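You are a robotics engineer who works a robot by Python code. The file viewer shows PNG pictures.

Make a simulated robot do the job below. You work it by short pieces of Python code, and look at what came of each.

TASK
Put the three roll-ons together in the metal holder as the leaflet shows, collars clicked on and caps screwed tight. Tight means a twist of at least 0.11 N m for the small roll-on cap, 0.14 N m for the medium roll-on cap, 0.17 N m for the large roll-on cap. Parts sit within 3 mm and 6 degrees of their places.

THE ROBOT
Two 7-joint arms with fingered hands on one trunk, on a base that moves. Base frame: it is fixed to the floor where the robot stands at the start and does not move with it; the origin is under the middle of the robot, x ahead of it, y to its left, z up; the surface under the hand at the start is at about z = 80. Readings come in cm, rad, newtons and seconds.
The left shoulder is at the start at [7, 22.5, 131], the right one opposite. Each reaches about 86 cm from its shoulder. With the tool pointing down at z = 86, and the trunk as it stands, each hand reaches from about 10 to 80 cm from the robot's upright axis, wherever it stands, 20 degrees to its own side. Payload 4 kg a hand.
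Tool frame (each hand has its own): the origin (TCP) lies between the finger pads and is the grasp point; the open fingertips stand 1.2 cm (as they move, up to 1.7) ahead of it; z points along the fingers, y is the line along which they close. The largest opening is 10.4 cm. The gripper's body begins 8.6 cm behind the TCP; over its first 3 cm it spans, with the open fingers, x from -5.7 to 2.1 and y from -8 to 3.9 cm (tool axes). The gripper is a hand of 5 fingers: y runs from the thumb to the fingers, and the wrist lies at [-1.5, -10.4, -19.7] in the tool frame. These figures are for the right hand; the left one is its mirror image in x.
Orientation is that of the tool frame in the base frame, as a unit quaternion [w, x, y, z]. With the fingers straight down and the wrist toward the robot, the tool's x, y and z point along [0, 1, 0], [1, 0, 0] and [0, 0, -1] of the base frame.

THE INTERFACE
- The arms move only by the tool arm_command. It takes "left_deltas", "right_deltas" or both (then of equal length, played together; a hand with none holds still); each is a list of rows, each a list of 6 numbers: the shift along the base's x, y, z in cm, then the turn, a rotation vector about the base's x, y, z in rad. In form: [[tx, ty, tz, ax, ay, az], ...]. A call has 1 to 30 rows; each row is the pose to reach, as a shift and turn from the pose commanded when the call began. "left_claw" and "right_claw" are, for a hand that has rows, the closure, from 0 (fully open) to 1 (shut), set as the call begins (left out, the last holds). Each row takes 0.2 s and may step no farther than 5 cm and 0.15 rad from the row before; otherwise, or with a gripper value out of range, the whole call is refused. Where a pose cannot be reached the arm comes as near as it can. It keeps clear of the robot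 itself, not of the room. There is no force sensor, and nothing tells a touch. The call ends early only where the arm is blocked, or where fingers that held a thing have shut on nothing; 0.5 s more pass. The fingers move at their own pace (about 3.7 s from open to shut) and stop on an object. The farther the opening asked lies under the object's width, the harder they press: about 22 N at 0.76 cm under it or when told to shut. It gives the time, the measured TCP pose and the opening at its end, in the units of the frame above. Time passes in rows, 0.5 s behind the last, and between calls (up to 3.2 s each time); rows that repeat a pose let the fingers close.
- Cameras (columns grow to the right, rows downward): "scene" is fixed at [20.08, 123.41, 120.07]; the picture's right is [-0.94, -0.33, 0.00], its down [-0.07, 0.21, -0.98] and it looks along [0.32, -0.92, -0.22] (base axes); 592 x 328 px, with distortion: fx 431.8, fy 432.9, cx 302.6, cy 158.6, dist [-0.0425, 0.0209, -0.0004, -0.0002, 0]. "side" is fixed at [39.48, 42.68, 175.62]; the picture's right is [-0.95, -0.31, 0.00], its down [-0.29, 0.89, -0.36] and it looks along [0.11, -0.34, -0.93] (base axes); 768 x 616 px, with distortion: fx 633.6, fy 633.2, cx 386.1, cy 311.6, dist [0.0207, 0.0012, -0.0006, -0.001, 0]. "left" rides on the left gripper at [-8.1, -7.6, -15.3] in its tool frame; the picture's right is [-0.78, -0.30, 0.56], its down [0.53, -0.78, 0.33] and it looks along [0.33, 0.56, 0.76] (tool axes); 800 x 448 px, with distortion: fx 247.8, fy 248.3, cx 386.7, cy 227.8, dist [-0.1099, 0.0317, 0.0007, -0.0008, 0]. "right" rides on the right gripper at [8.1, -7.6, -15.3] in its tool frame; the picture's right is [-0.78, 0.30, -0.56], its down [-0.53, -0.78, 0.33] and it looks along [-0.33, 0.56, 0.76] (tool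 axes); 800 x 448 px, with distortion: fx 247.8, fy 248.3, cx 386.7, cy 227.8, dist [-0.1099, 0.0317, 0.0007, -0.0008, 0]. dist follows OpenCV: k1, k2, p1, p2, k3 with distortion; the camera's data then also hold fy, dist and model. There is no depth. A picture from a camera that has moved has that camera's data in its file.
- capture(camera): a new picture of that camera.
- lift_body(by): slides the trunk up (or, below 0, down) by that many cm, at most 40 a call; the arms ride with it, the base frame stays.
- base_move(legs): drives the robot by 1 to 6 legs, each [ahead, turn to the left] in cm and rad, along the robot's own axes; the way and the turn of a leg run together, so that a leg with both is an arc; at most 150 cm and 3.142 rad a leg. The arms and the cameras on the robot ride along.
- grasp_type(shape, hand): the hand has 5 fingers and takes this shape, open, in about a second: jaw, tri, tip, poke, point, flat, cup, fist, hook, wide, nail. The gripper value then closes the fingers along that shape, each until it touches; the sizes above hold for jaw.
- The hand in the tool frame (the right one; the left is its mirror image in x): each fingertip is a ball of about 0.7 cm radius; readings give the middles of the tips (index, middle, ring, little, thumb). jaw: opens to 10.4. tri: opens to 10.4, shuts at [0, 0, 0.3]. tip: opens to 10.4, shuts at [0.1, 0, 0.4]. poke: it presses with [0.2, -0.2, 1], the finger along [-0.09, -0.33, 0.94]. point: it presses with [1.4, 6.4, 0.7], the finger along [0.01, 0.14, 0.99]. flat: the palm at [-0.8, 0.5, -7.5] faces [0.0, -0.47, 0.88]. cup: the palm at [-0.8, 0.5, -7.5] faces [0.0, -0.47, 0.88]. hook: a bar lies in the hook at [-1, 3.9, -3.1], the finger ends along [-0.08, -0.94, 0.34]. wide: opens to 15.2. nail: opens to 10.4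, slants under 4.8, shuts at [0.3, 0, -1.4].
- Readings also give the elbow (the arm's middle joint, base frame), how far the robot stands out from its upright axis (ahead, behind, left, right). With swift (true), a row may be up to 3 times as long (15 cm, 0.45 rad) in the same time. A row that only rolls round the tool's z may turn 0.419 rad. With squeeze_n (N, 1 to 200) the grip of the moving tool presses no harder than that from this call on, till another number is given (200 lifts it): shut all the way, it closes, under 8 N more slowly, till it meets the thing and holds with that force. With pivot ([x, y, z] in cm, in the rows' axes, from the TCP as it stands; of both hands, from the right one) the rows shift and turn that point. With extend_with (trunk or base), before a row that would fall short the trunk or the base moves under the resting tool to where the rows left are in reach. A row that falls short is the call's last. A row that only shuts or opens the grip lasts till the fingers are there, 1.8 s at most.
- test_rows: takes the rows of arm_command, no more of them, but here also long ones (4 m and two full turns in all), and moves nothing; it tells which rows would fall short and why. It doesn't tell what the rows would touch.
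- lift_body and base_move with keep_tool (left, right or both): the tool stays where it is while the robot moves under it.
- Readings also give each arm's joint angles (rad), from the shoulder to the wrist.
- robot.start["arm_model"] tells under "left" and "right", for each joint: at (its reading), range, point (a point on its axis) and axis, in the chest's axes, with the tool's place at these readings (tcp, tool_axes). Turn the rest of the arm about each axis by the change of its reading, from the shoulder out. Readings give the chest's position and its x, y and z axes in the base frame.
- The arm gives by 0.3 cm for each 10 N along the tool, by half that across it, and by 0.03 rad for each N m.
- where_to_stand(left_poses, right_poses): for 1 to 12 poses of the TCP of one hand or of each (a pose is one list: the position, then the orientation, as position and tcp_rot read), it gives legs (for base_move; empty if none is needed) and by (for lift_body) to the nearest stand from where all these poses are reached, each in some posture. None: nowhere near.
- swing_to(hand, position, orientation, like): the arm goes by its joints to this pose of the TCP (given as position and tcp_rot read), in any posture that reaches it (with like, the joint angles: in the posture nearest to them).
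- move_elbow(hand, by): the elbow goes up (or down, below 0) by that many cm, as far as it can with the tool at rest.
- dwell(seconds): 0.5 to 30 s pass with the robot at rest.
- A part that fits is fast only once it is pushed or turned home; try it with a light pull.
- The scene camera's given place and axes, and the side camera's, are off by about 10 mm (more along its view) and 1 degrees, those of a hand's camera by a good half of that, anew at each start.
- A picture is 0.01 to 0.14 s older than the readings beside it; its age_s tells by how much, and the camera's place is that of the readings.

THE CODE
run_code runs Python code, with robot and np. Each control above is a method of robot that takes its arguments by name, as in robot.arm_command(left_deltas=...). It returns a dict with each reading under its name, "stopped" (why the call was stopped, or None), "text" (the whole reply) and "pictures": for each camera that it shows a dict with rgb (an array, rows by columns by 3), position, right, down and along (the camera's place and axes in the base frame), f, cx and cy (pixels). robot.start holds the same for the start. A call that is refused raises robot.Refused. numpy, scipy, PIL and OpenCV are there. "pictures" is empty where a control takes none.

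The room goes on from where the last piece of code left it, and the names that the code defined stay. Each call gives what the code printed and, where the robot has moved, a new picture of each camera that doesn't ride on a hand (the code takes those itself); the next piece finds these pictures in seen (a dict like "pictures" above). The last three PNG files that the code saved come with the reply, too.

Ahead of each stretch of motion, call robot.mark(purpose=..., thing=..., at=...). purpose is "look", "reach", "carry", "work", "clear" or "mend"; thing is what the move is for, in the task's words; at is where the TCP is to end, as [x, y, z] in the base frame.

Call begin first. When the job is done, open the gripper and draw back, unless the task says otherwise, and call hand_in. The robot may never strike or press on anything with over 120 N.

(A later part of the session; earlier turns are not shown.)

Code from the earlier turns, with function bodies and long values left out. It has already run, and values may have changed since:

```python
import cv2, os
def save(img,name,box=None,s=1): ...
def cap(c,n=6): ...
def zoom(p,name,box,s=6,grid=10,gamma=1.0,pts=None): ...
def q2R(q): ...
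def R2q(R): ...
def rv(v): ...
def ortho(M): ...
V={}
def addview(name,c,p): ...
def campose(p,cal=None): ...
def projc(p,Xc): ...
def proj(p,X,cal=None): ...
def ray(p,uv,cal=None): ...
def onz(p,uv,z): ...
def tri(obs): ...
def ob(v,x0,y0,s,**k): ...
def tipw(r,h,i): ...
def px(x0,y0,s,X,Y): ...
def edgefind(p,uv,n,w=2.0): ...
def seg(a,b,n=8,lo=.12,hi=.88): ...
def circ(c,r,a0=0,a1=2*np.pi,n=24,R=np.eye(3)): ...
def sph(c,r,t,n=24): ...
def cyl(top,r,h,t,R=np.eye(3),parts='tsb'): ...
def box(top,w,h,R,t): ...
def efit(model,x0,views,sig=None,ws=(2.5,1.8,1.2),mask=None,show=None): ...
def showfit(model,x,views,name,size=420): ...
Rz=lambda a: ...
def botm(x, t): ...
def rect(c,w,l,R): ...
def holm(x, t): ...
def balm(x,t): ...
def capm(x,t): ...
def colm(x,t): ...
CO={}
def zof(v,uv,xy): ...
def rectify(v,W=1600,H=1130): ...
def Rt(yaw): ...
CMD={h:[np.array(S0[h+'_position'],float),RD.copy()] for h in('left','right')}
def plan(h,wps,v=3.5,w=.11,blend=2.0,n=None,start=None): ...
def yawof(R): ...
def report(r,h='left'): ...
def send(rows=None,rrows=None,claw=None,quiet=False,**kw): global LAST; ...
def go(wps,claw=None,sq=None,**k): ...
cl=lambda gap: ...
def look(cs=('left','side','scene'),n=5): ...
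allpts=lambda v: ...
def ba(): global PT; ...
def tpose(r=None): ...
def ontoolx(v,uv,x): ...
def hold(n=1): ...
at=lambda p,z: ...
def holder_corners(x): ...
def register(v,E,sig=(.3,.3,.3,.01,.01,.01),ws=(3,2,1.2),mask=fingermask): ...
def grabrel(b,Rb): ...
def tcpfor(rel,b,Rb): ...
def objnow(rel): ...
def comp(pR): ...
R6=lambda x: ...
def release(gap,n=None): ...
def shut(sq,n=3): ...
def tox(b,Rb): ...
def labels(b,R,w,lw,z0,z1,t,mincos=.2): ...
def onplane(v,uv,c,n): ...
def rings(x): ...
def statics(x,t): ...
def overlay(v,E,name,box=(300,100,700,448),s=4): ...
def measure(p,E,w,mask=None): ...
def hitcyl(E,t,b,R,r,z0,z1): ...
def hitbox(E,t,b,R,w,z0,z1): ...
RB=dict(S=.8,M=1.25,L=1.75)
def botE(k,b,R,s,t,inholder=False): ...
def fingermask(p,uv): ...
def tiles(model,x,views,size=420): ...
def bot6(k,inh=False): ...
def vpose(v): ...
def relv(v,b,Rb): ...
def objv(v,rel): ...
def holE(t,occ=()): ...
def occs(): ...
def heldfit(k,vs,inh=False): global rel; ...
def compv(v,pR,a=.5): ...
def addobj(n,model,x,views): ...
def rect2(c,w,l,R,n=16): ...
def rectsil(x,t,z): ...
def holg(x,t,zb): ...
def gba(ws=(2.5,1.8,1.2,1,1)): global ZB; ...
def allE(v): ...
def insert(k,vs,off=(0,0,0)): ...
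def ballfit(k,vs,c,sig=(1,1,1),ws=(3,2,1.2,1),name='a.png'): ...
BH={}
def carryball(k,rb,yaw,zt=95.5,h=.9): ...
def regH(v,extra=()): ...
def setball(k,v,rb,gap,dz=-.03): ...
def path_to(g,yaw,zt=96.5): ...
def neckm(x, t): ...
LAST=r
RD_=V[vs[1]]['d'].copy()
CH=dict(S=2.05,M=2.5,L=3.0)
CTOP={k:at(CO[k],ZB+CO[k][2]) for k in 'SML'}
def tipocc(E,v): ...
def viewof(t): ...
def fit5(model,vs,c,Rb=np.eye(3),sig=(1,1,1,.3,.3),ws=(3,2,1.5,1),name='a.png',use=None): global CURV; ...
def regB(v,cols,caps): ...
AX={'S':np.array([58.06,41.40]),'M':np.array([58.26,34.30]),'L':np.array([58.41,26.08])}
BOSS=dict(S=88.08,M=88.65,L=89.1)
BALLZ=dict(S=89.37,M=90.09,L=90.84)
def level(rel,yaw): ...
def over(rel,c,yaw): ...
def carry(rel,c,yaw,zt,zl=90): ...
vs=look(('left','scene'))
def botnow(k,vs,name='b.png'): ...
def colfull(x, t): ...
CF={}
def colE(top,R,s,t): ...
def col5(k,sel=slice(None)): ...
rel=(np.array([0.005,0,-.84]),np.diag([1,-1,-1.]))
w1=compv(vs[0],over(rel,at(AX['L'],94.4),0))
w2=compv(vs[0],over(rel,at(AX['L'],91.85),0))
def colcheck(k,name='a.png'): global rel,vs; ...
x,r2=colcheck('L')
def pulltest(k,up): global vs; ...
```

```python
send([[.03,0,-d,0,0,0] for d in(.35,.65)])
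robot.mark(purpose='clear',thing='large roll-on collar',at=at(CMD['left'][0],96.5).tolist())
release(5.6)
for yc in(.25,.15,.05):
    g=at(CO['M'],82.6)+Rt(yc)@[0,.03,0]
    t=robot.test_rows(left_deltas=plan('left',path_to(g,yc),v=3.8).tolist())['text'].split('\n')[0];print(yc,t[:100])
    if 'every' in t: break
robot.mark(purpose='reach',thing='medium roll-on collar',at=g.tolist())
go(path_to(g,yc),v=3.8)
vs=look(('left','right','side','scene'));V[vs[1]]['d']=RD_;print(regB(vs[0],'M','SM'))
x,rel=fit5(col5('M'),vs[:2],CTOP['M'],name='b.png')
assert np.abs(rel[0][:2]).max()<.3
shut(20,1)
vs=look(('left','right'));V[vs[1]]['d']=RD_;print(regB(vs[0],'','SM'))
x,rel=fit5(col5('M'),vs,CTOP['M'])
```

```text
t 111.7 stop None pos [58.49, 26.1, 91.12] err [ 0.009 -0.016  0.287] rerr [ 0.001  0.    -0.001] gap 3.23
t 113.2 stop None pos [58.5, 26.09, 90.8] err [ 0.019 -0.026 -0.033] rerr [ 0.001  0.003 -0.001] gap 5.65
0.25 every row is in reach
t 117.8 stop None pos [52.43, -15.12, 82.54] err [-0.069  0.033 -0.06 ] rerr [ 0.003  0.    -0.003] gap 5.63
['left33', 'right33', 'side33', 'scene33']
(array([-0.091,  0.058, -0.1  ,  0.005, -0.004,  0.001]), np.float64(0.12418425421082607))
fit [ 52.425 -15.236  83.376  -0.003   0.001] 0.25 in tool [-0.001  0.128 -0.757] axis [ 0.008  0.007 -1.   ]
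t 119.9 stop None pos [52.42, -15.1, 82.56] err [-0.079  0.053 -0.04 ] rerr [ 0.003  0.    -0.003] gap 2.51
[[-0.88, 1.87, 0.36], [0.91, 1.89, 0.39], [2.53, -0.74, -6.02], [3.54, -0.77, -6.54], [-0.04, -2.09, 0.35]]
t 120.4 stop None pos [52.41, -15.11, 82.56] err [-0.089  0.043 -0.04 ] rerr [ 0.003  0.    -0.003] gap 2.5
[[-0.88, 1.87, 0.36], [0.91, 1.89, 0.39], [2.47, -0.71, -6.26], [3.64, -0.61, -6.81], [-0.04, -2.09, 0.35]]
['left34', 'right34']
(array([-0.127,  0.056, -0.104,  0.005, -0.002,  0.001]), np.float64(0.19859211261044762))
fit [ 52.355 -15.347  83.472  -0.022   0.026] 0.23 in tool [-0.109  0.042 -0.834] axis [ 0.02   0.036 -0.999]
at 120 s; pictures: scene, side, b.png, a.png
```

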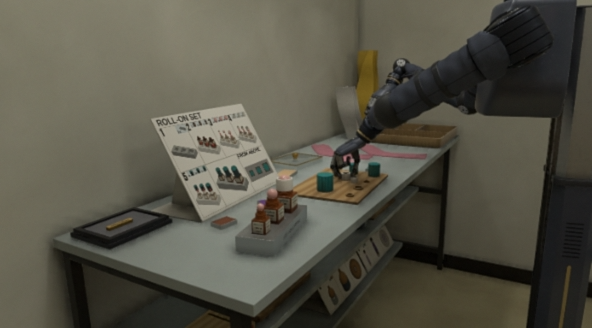

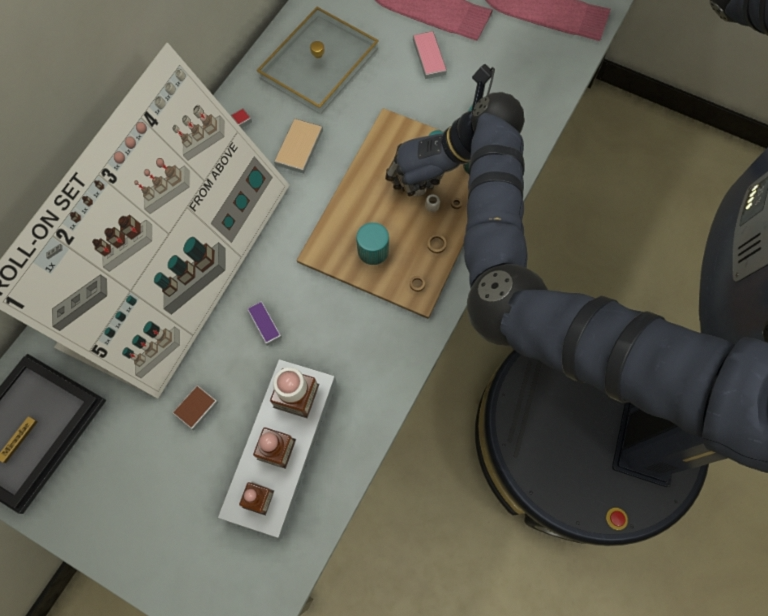

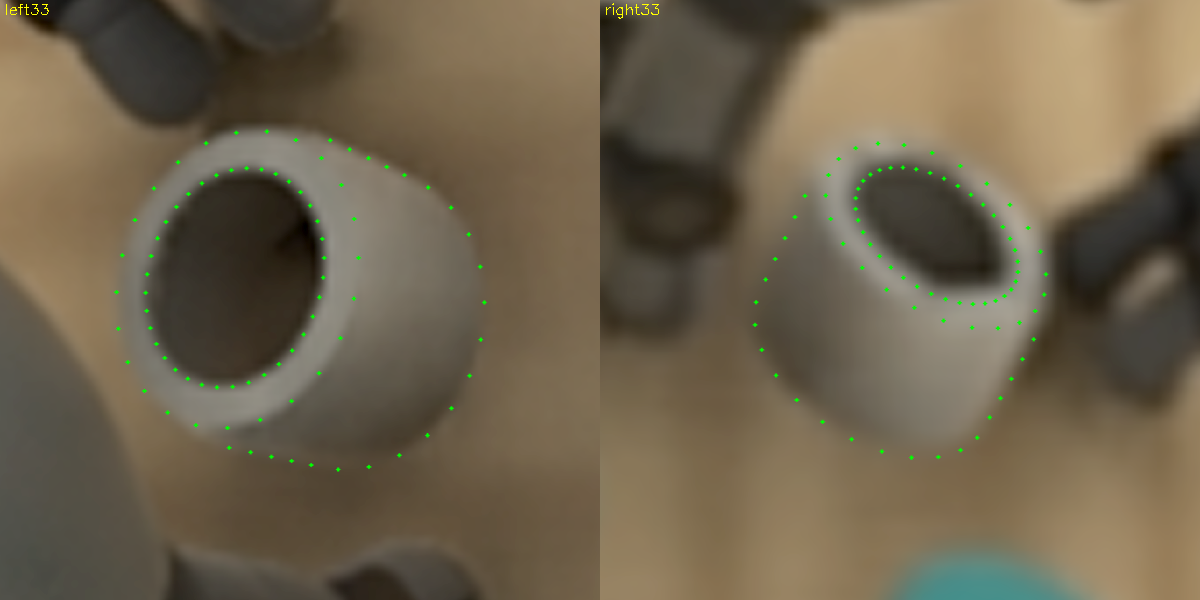

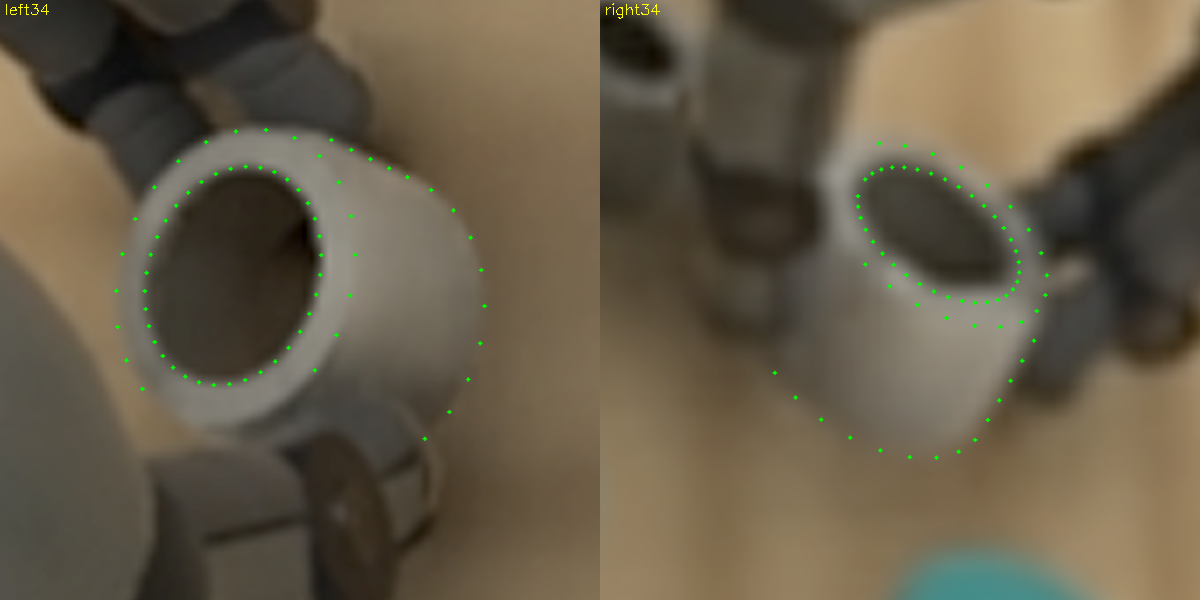

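```python
DN=np.diag([1,-1,-1.])
rel=(np.array([-.03,.1,-.7]),DN)
robot.mark(purpose='carry',thing='medium roll-on collar',at=over(rel,at(AX['M'],BOSS['M']+CH['M']),0)[0].tolist())
carry(rel,at(AX['M'],93.6),0.,97)
def colalign(k):
    global vs
    vs=look(('left','scene'));print(regH(vs[0]));x,r=fit5(col5(k),vs,*objv(vs[0],rel),ws=(2,1.5,1));x1,r1=fit5(col5(k),vs,*objv(vs[0],rel),ws=(2,1.5,1),use=vs[:1],name='d.png');os.remove('d.png')
    print('hand-cmd',vpose(vs[0])[0]-CMD['left'][0]);botnow(k,vs[:1])
    def bm(y,t):
        E=sph(y[:3],y[3],t,48);return np.c_[E,~hitcyl(E,t,x[:3],np.eye(3),CF[k][5]+.12,-CH[k]-.1,0)&tipocc(E,viewof(t))]
    y,e=efit(bm,[*AX[k],BALLZ[k],RB[k]],vs[:1],sig=[1,1,.001,.001],ws=(2,1.5,1),mask=fingermask);print('ball',y,e)
    zoom(V[vs[0]],'b.png',(340,220,480,340),8,gamma=.6,pts=proj(V[vs[0]],bm(y,campose(V[vs[0]])[0])[:,:3]));c=proj(V[vs[1]],at(AX[k],91)).astype(int);zoom(V[vs[1]],'c.png',(c[0]-30,c[1]-28,c[0]+30,c[1]+32),12,gamma=.6)
    return x,r,y
x,r,y=colalign('M')
for k in 'SM': print(k,[efit(balm,[*AX[k],BALLZ[k],RB[k]],[v],sig=[1,1,.001,.05],ws=(1.5,1)) for v in['side33','left26']])
```

```text
t 125.3 stop None pos [58.07, 34.47, 92.84] err [-0.09  0.14 -0.06] rerr [ 0.003 -0.003  0.003] gap 2.38
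['left35', 'scene35']
(array([ 0.016,  0.08 ,  0.12 ,  0.   ,  0.   , -0.   ]), np.float64(0.06904626782609276))
fit [58.062 34.269 93.431 -0.012 -0.003] 0.14 in tool [-0.019  0.065 -0.678] axis [ 0.018  0.003 -1.   ]
fit [58.036 34.243 93.48  -0.019 -0.003] 0.12 in tool [-0.045  0.039 -0.728] axis [ 0.024  0.003 -1.   ]
hand-cmd [-0.158 -0.039 -0.148]
bottle M [58.24  34.208 81.436 -0.006 -0.003  0.022] 0.21 moved [ 0.01  -0.067  0.005]
ball [58.341 34.34  90.09   1.27 ] 0.1
S [(array([58.136, 41.421, 89.37 ,  0.78 ]), 0.12), (array([58.045, 41.389, 89.37 ,  0.801]), 0.1)]
M [(array([58.415, 34.315, 90.09 ,  1.292]), 0.21), (array([58.319, 34.344, 90.09 ,  1.257]), 0.11)]
at 125 s; pictures: scene, side, a.png, b.png, c.png
```

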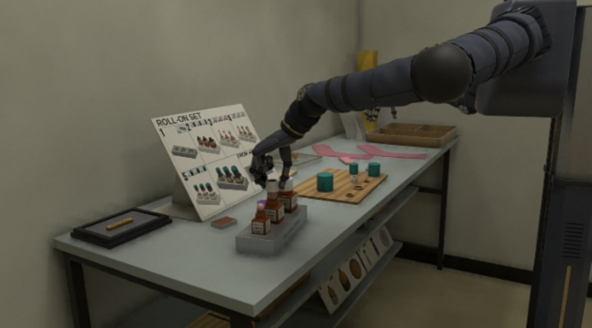

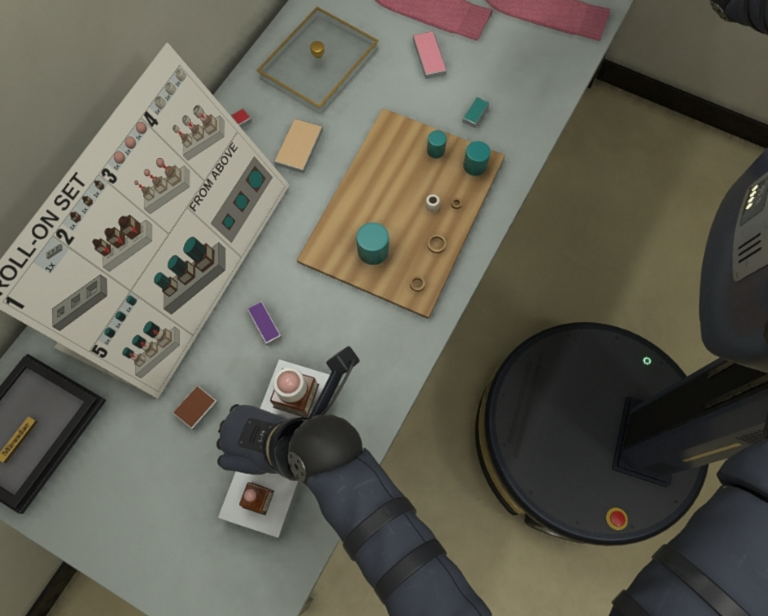

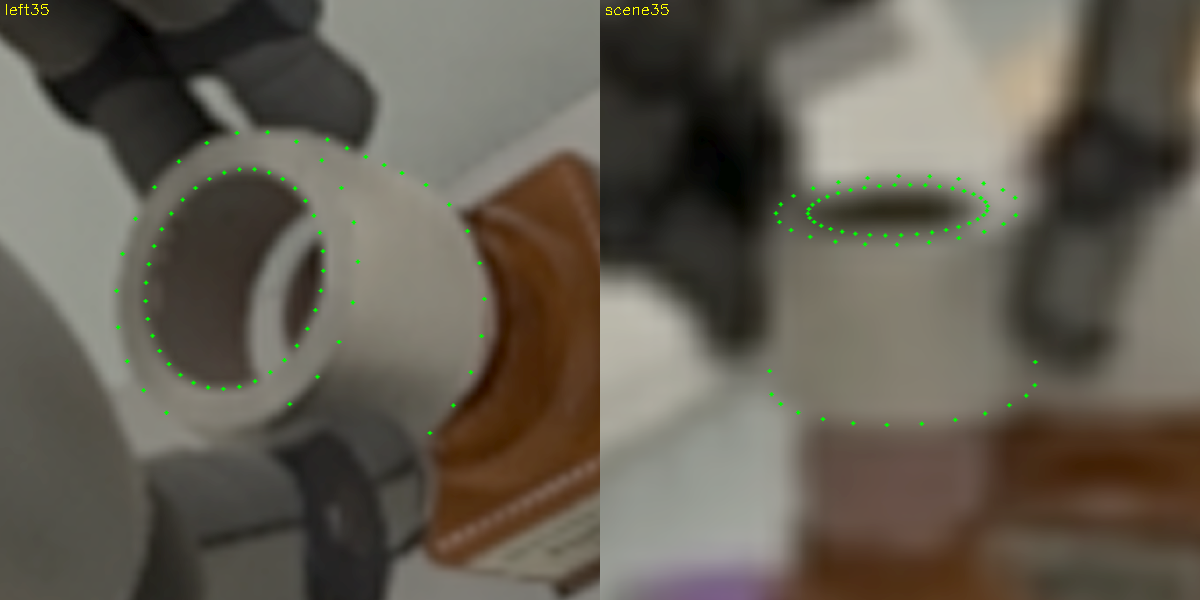

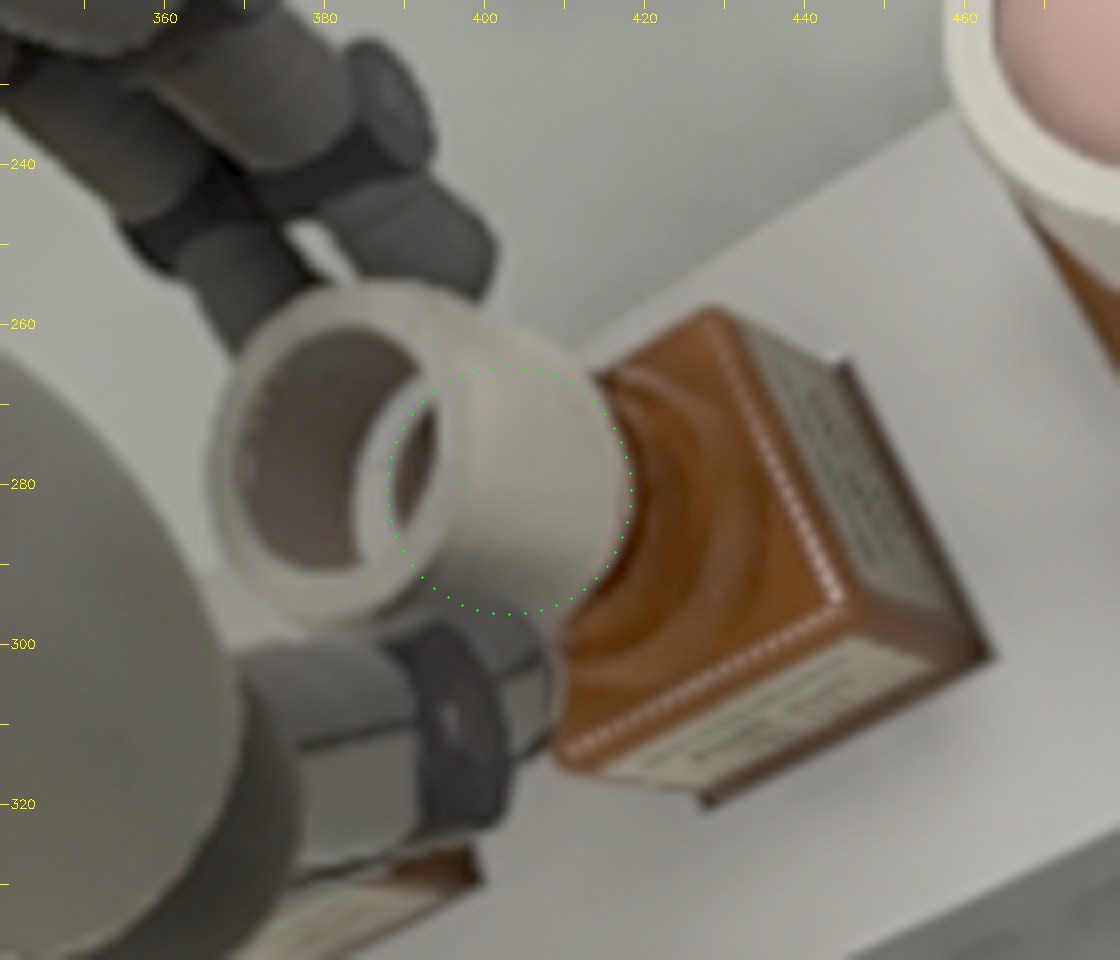

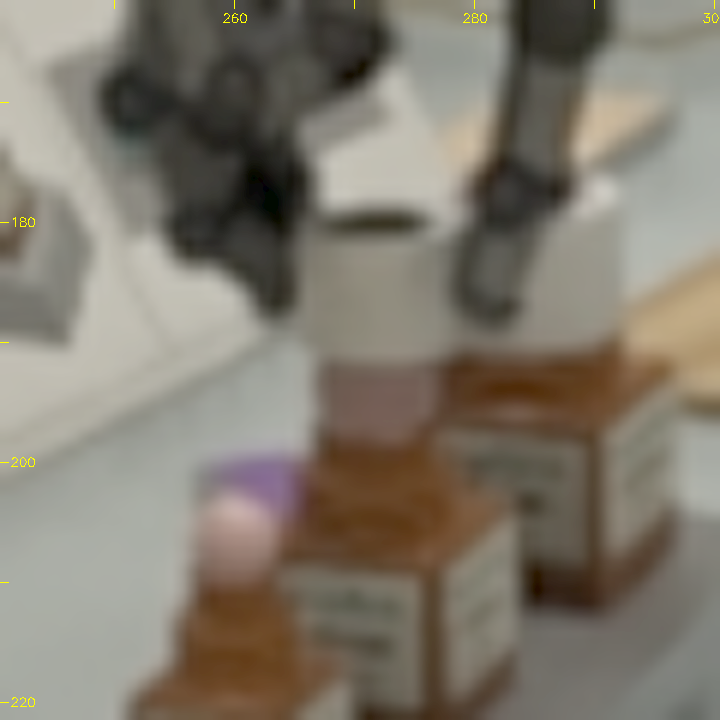

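```python
AX['M']=np.array([58.29,34.32]);BOSS['M']=88.6;rel=(np.array([0,.09,-.65]),DN)
w1=compv(vs[0],over(rel,at(AX['M'],93.0),0));w2=compv(vs[0],over(rel,at(AX['M'],BOSS['M']+CH['M']-.05),0))
go([(*w1,.35),(*w2,.45)],blend=1)
x,r2=colcheck('M')
```

```text
t 127.1 stop None pos [58.27, 34.39, 90.32] err [-0.009  0.051  0.061] rerr [ 0.003 -0.     0.004] gap 2.47
['left36', 'scene36']
fit [58.195 34.253 91.002 -0.012 -0.001] 0.11 in tool [-0.068  0.007 -0.761] axis [ 0.013 -0.002 -1.   ]
off axis [-0.095 -0.067] foot over boss 0.1177164839003666 hand-cmd [-0.092 -0.017 -0.017]
[[-0.78, 1.79, 0.3], [0.92, 1.86, 0.43], [2.53, -0.33, -6.5], [3.71, -0.57, -7.09], [0.0, -2.2, 0.26]]
bottle M [58.146 34.144 81.436 -0.006 -0.003  0.021] 0.15 moved [-0.083 -0.131  0.003]
at 127 s; pictures: scene, side, a.png, b.png, c.png
```

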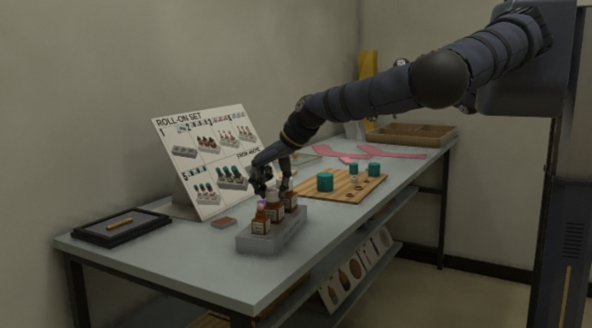

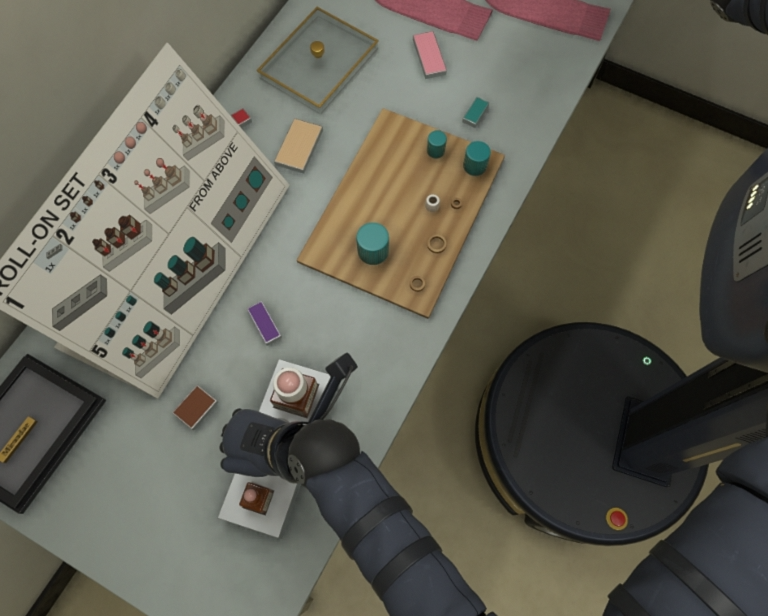

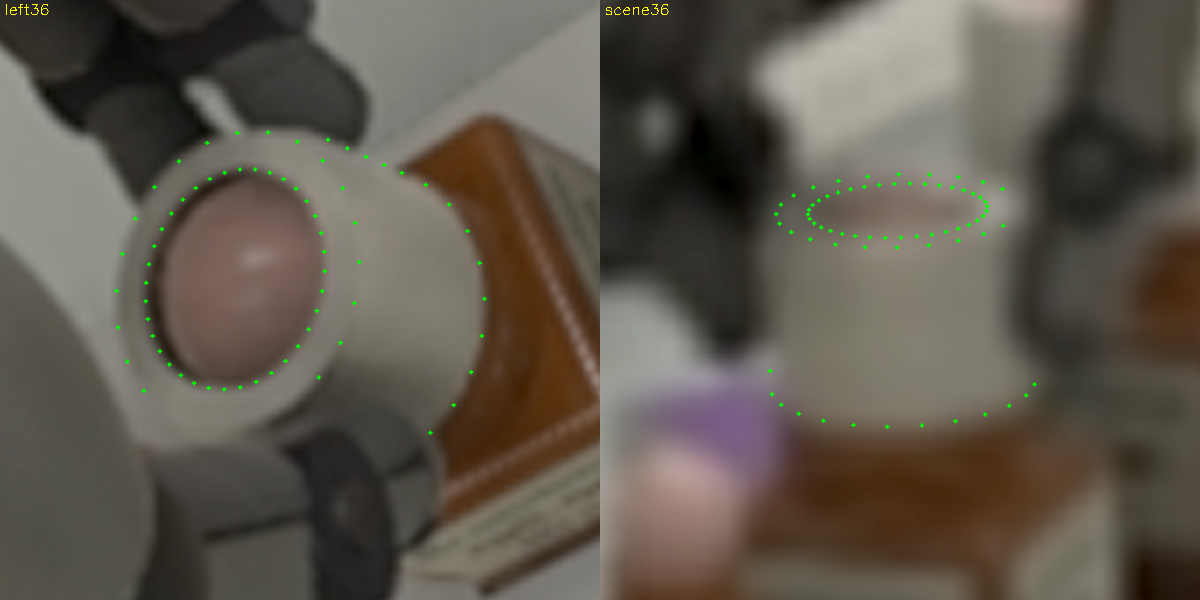

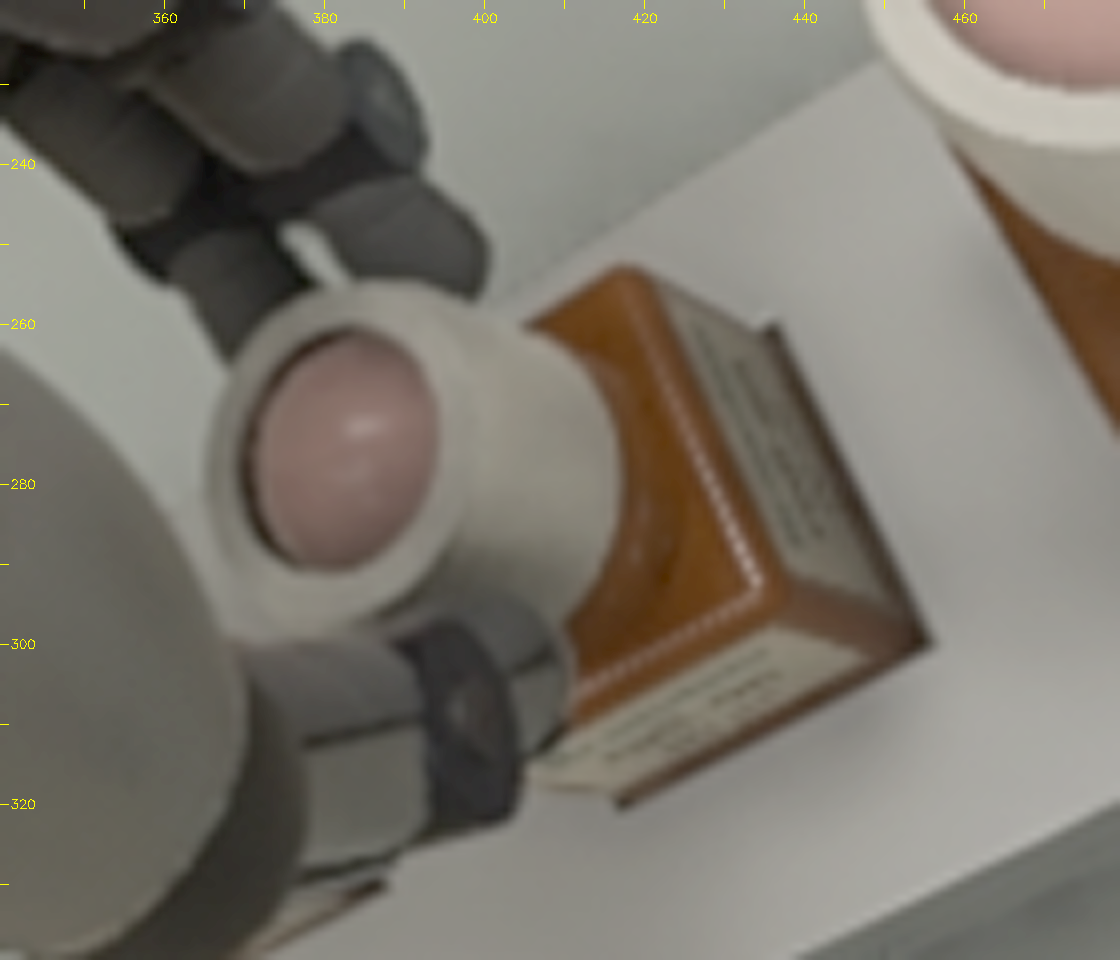

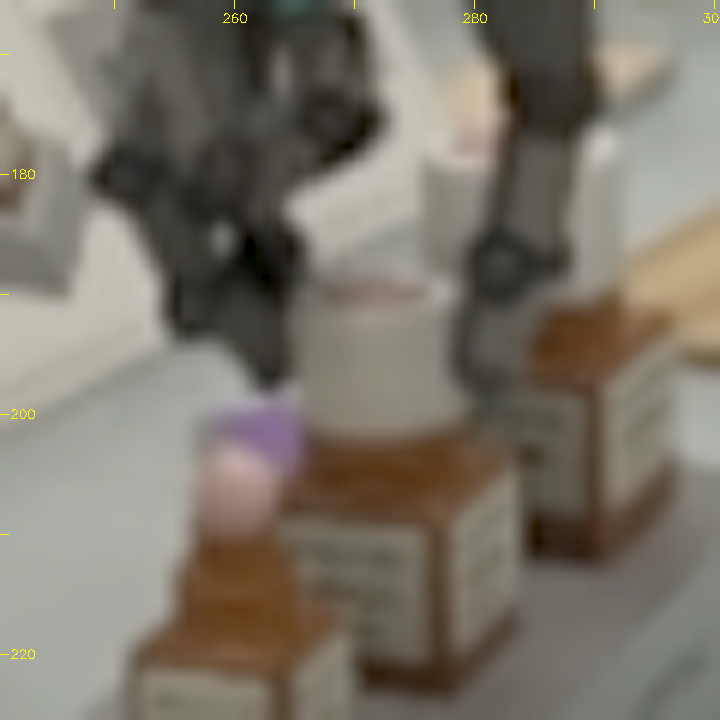

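```python
robot.mark(purpose='work',thing='medium roll-on collar',at=(CMD['left'][0]-[0,0,.2]).tolist())
send([[0,0,-d,0,0,0] for d in(.2,.45,.7,.95,1.1)])
x,r2=colcheck('M')
x,r3=pulltest('M',1.5)
```

```text
t 128.3 stop None pos [58.34, 34.26, 90.26] err [ 0.061 -0.079  1.101] rerr [ 0.001 -0.01   0.004] gap 2.4
['left37', 'scene37']
fit [58.199 34.182 91.021  0.001  0.003] 0.11 in tool [-0.078 -0.026 -0.98 ] axis [-0.002  0.009 -1.   ]
off axis [-0.091 -0.138] foot over boss 0.1366520836558749 hand-cmd [-0.048 -0.08   0.883]
[[-0.78, 1.79, 0.3], [0.98, 1.76, 0.36], [2.53, -0.33, -6.5], [3.71, -0.57, -7.09], [-0.02, -2.06, 0.32]]
bottle M [58.194 34.155 81.436 -0.006 -0.003  0.026] 0.16 moved [-0.035 -0.12   0.009]
t 129.5 stop None pos [58.35, 34.42, 90.56] err [ 0.071  0.081 -0.099] rerr [0.001 0.001 0.004] gap 2.3
['left38', 'scene38']
fit [58.244 34.221 91.188 -0.011  0.003] 0.12 in tool [-0.084  0.016 -0.783] axis [ 0.011  0.001 -1.   ]
collar up 0.3032382761875425 bottle (err,up) [(0.23, np.float64(0.1747325886793334)), (0.24, np.float64(0.17551780083385893))]
at 130 s; pictures: scene, side, a.png, b.png, c.png
```

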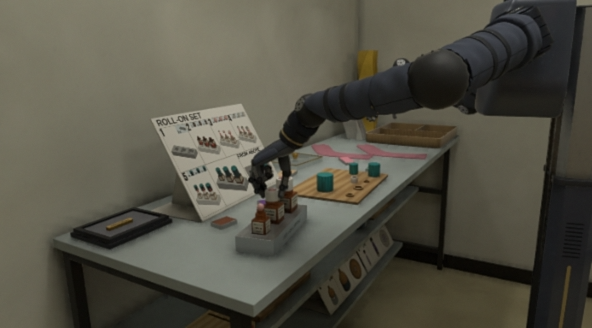

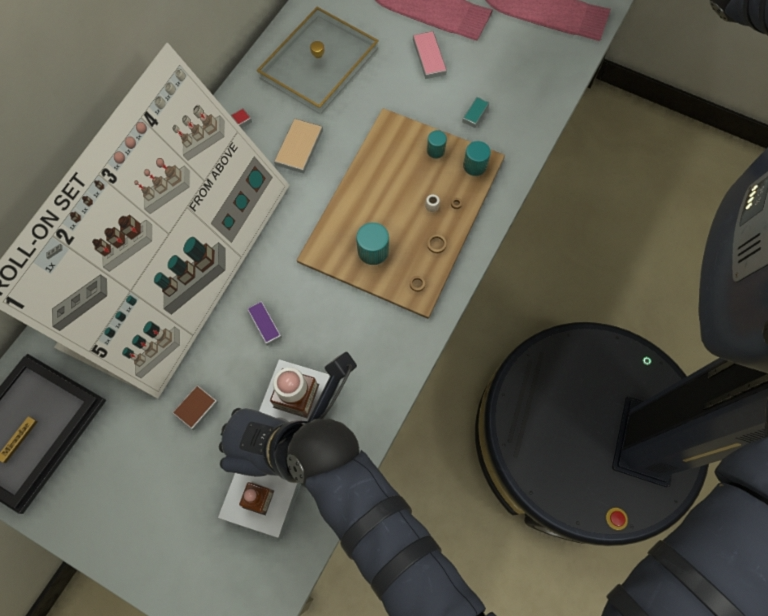

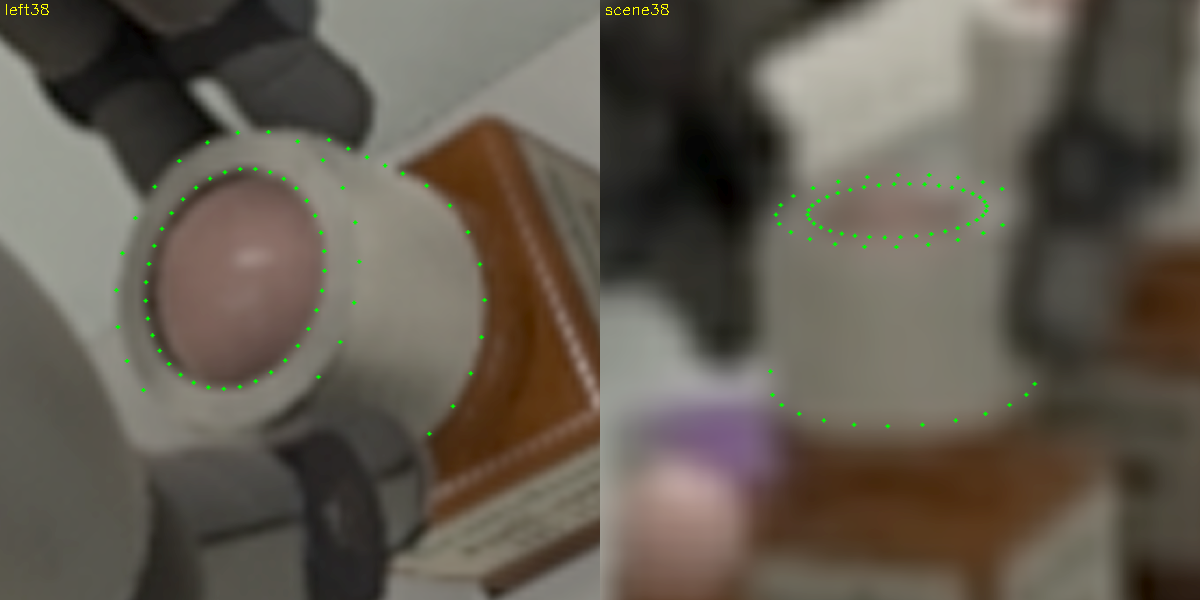

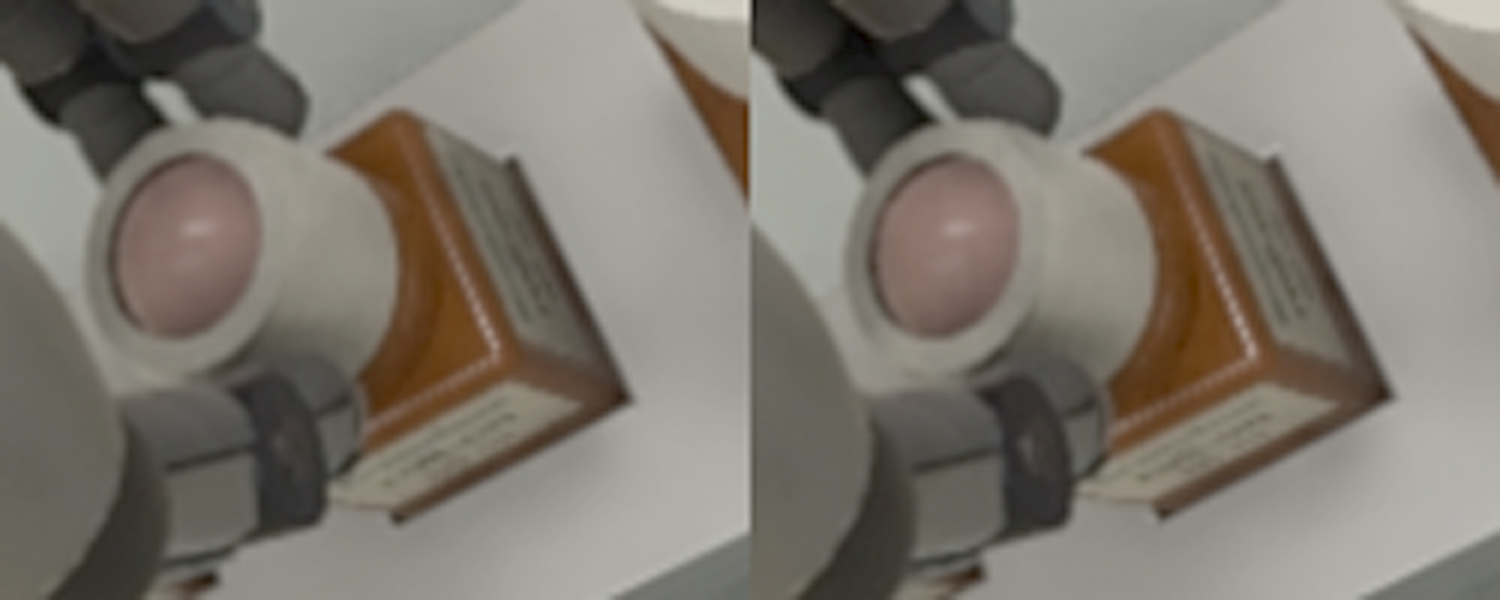

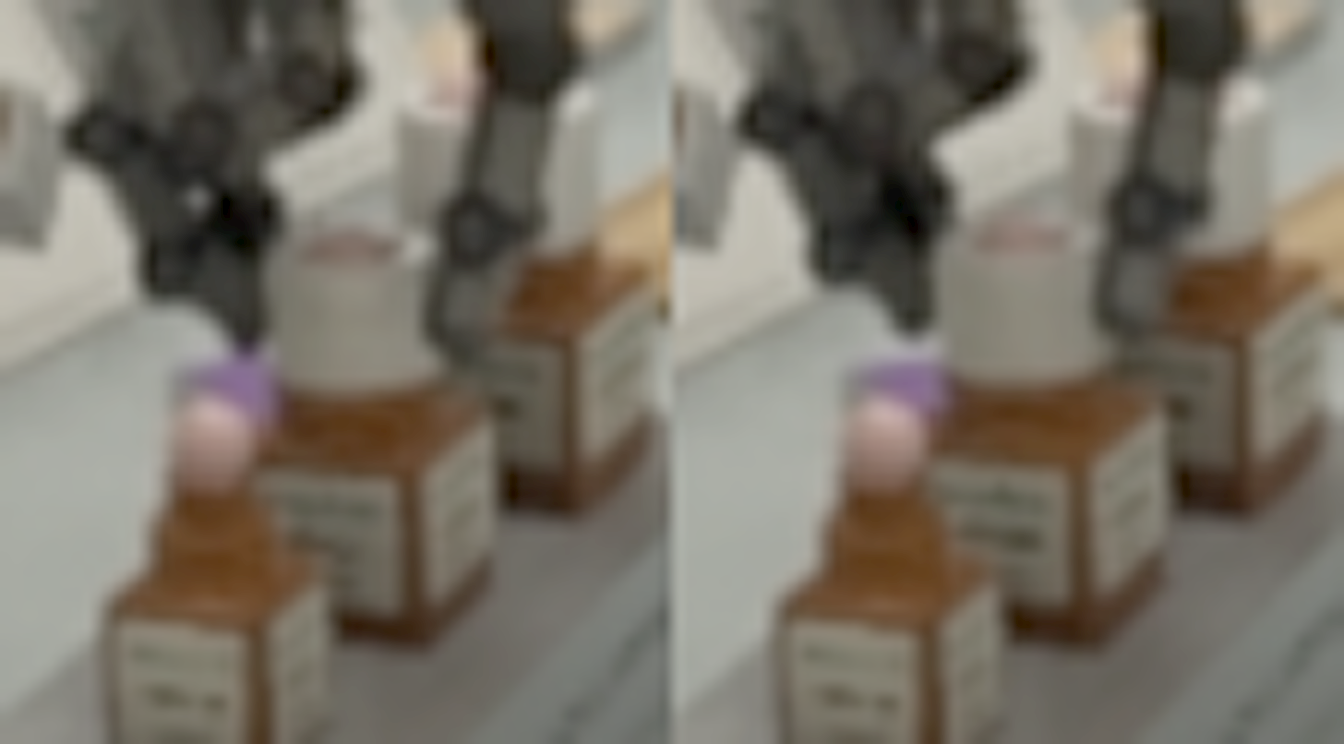

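```python
r2=r3
x,r3=pulltest('M',.35)
```

```text
t 130.4 stop None pos [58.34, 34.35, 90.9] err [ 0.061  0.011 -0.109] rerr [0.001 0.001 0.001] gap 2.33
['left39', 'scene39']
fit [58.201 34.207 91.654 -0.006  0.004] 0.12 in tool [-0.094  0.016 -0.804] axis [ 0.009 -0.    -1.   ]
collar up 0.7694487710575686 bottle (err,up) [(0.22, np.float64(0.4595447812210125)), (0.19, np.float64(0.4625350146342555))]
at 130 s; pictures: scene, side, a.png, b.png, c.png
```

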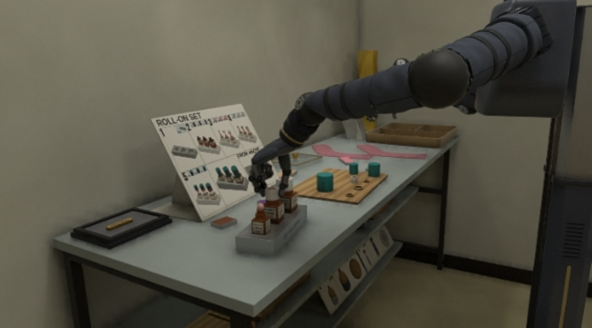

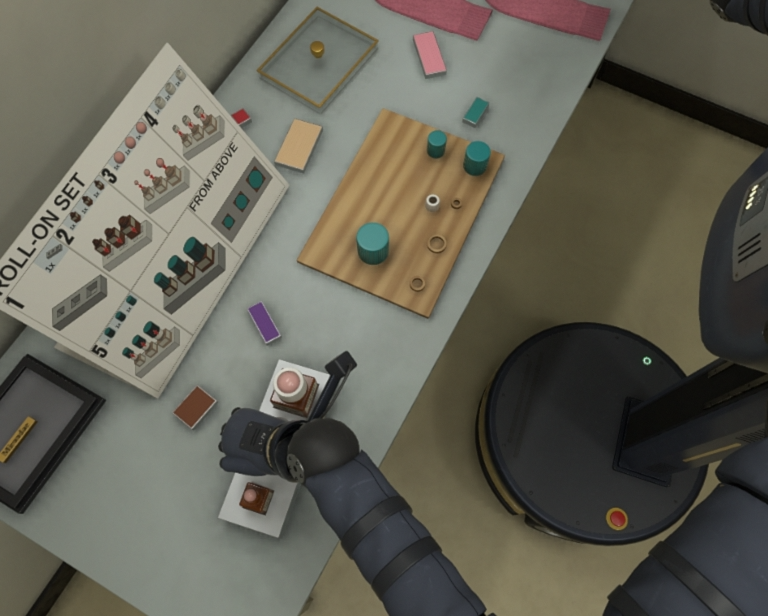

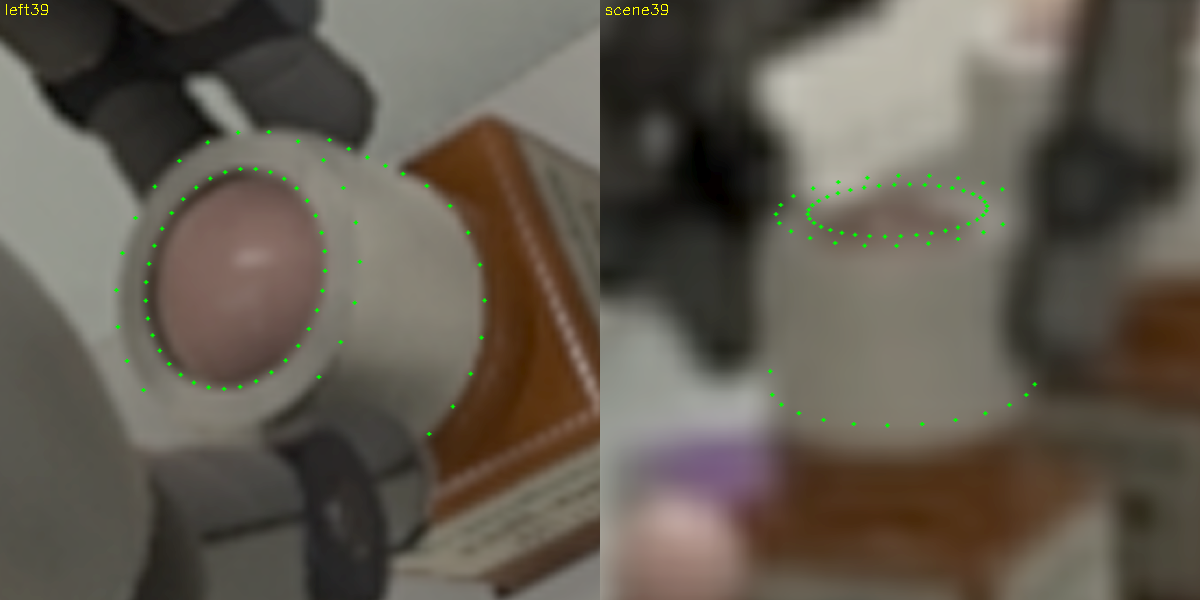

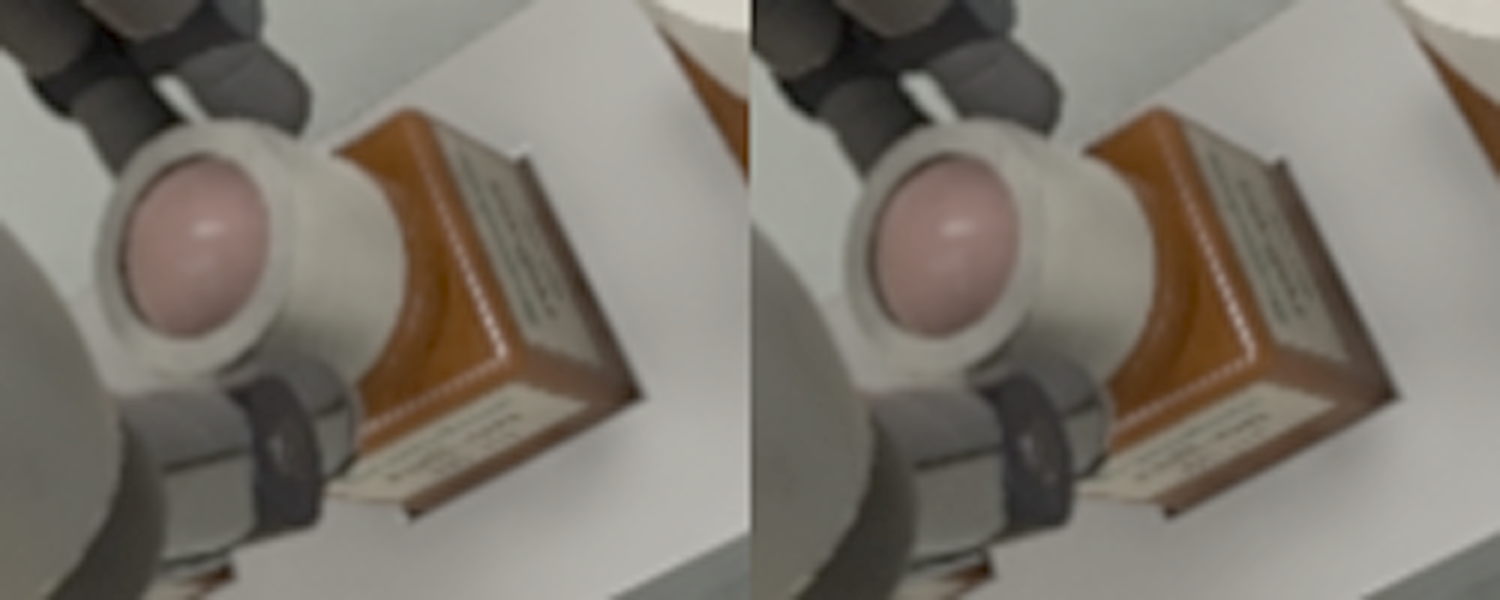

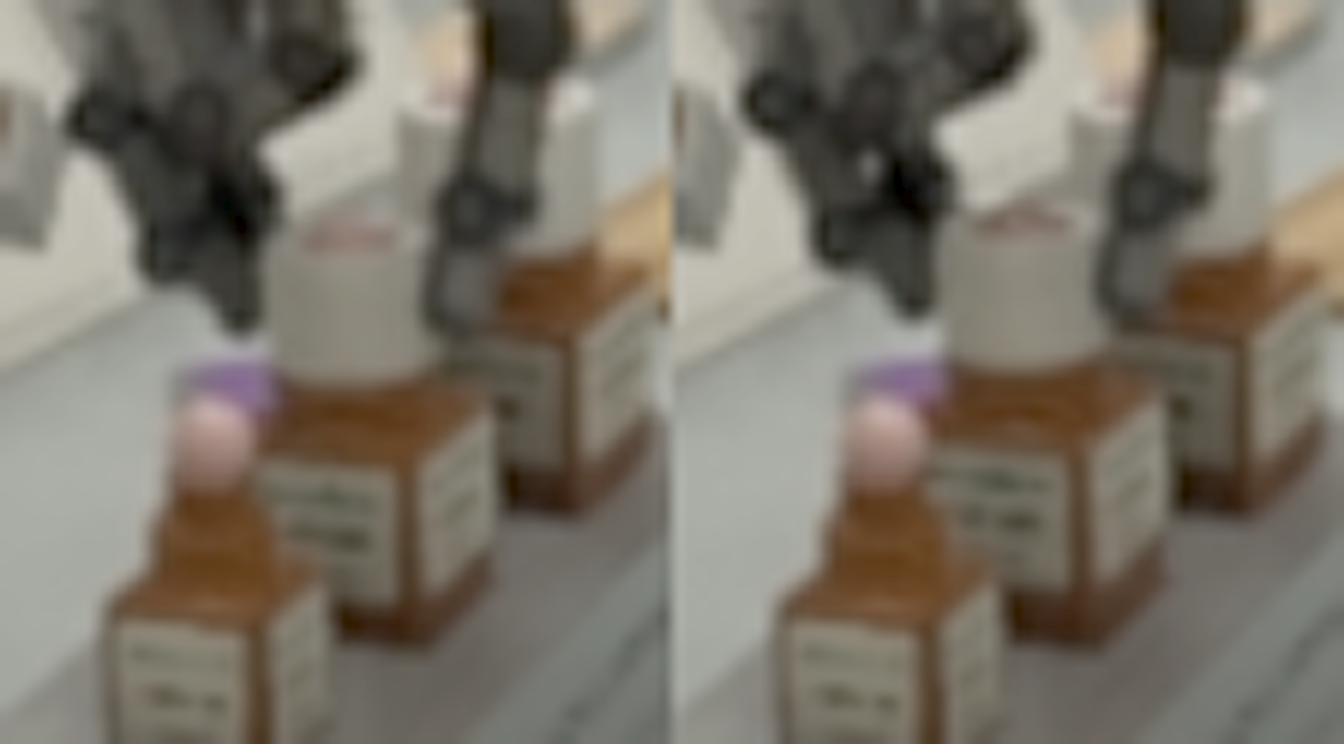

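```python
send([[0,0,-d,0,0,0] for d in(.45,.85)])
robot.mark(purpose='clear',thing='medium roll-on collar',at=at(CMD['left'][0],96.5).tolist())
release(4.7)
yc=-.15;g=at(CO['S'],82.36)+Rt(yc)@[0,-.08,0]
robot.mark(purpose='reach',thing='small roll-on collar',at=g.tolist())
go(path_to(g,yc),v=3.8)
vs=look(('left','right','side','scene'));V[vs[1]]['d']=RD_;print(regB(vs[0],'S','SM'))
x,rel=fit5(col5('S'),vs[:2],CTOP['S'],name='b.png')
assert np.abs(rel[0][:2]).max()<.3
shut(20,1)
vs=look(('left','right'));V[vs[1]]['d']=RD_;print(regB(vs[0],'','SM'))
x,rel=fit5(col5('S'),vs,CTOP['S'])
assert np.abs(rel[0][:2]).max()<.35 and np.abs(x[3:5]).max()<.12
rel=(rel[0]+[.05,.05,.1],DN)
robot.mark(purpose='carry',thing='small roll-on collar',at=over(rel,at(AX['S'],BOSS['S']+CH['S']),0)[0].tolist())
carry(rel,at(AX['S'],92.2),0.,96.5)
x,r,y=colalign('S')
```

```text
t 131.2 stop None pos [58.26, 34.26, 90.42] err [-0.019 -0.079  0.261] rerr [ 0.001 -0.002  0.004] gap 2.41
t 132.7 stop None pos [58.32, 34.33, 90.08] err [ 0.041 -0.009 -0.079] rerr [0.001 0.001 0.001] gap 4.69
t 137.6 stop None pos [48.66, -12.81, 82.37] err [-0.134 -0.092  0.01 ] rerr [0.    0.003 0.003] gap 4.69
['left40', 'right40', 'side40', 'scene40']
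(array([ 0.05 ,  0.127, -0.123,  0.001, -0.003, -0.001]), np.float64(0.08460515969092353))
fit [ 48.753 -12.829  83.008  -0.009   0.012] 0.16 in tool [-0.008  0.146 -0.66 ] axis [ 0.014  0.012 -1.   ]
t 139.5 stop None pos [48.88, -12.72, 82.34] err [ 0.086 -0.002 -0.02 ] rerr [0.    0.003 0.006] gap 1.53
[[-0.91, 1.17, 0.37], [0.88, 1.55, 0.38], [2.43, -0.67, -6.0], [3.55, -0.81, -6.56], [-0.13, -1.61, 0.28]]
t 139.9 stop None pos [48.89, -12.72, 82.34] err [ 0.096 -0.002 -0.02 ] rerr [0.    0.003 0.006] gap 1.53
[[-0.91, 1.17, 0.37], [0.88, 1.55, 0.38], [2.53, -0.63, -6.31], [3.59, -0.72, -6.87], [-0.13, -1.61, 0.28]]
['left41', 'right41']
(array([-0.045, -0.039, -0.031,  0.001, -0.001,  0.   ]), np.float64(0.16213806258089927))
fit [ 48.795 -12.737  83.098  -0.017   0.058] 0.16 in tool [ 0.057  0.076 -0.743] axis [ 0.029  0.056 -0.998]
t 145.0 stop None pos [57.84, 41.19, 91.57] err [-0.094 -0.103  0.013] rerr [ 0.001  0.001 -0.006] gap 1.46
['left42', 'scene42']
(array([-0.075, -0.034,  0.002,  0.001, -0.   ,  0.001]), np.float64(0.07234628785803454))
fit [57.903 41.512 91.932 -0.041  0.019] 0.15 in tool [ 0.241  0.12  -0.486] axis [ 0.046  0.017 -0.999]
fit [57.845 41.45  92.044 -0.05   0.029] 0.12 in tool [ 0.18   0.061 -0.598] axis [ 0.055  0.027 -0.998]
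hand-cmd [-0.152 -0.02  -0.112]
bottle S [58.059 41.389 81.309 -0.001  0.     0.029] 0.23 moved [-0.031 -0.03  -0.019]
ball [58.101 41.398 89.37   0.8  ] 0.02
at 145 s; pictures: scene, side, a.png, b.png, c.png
```

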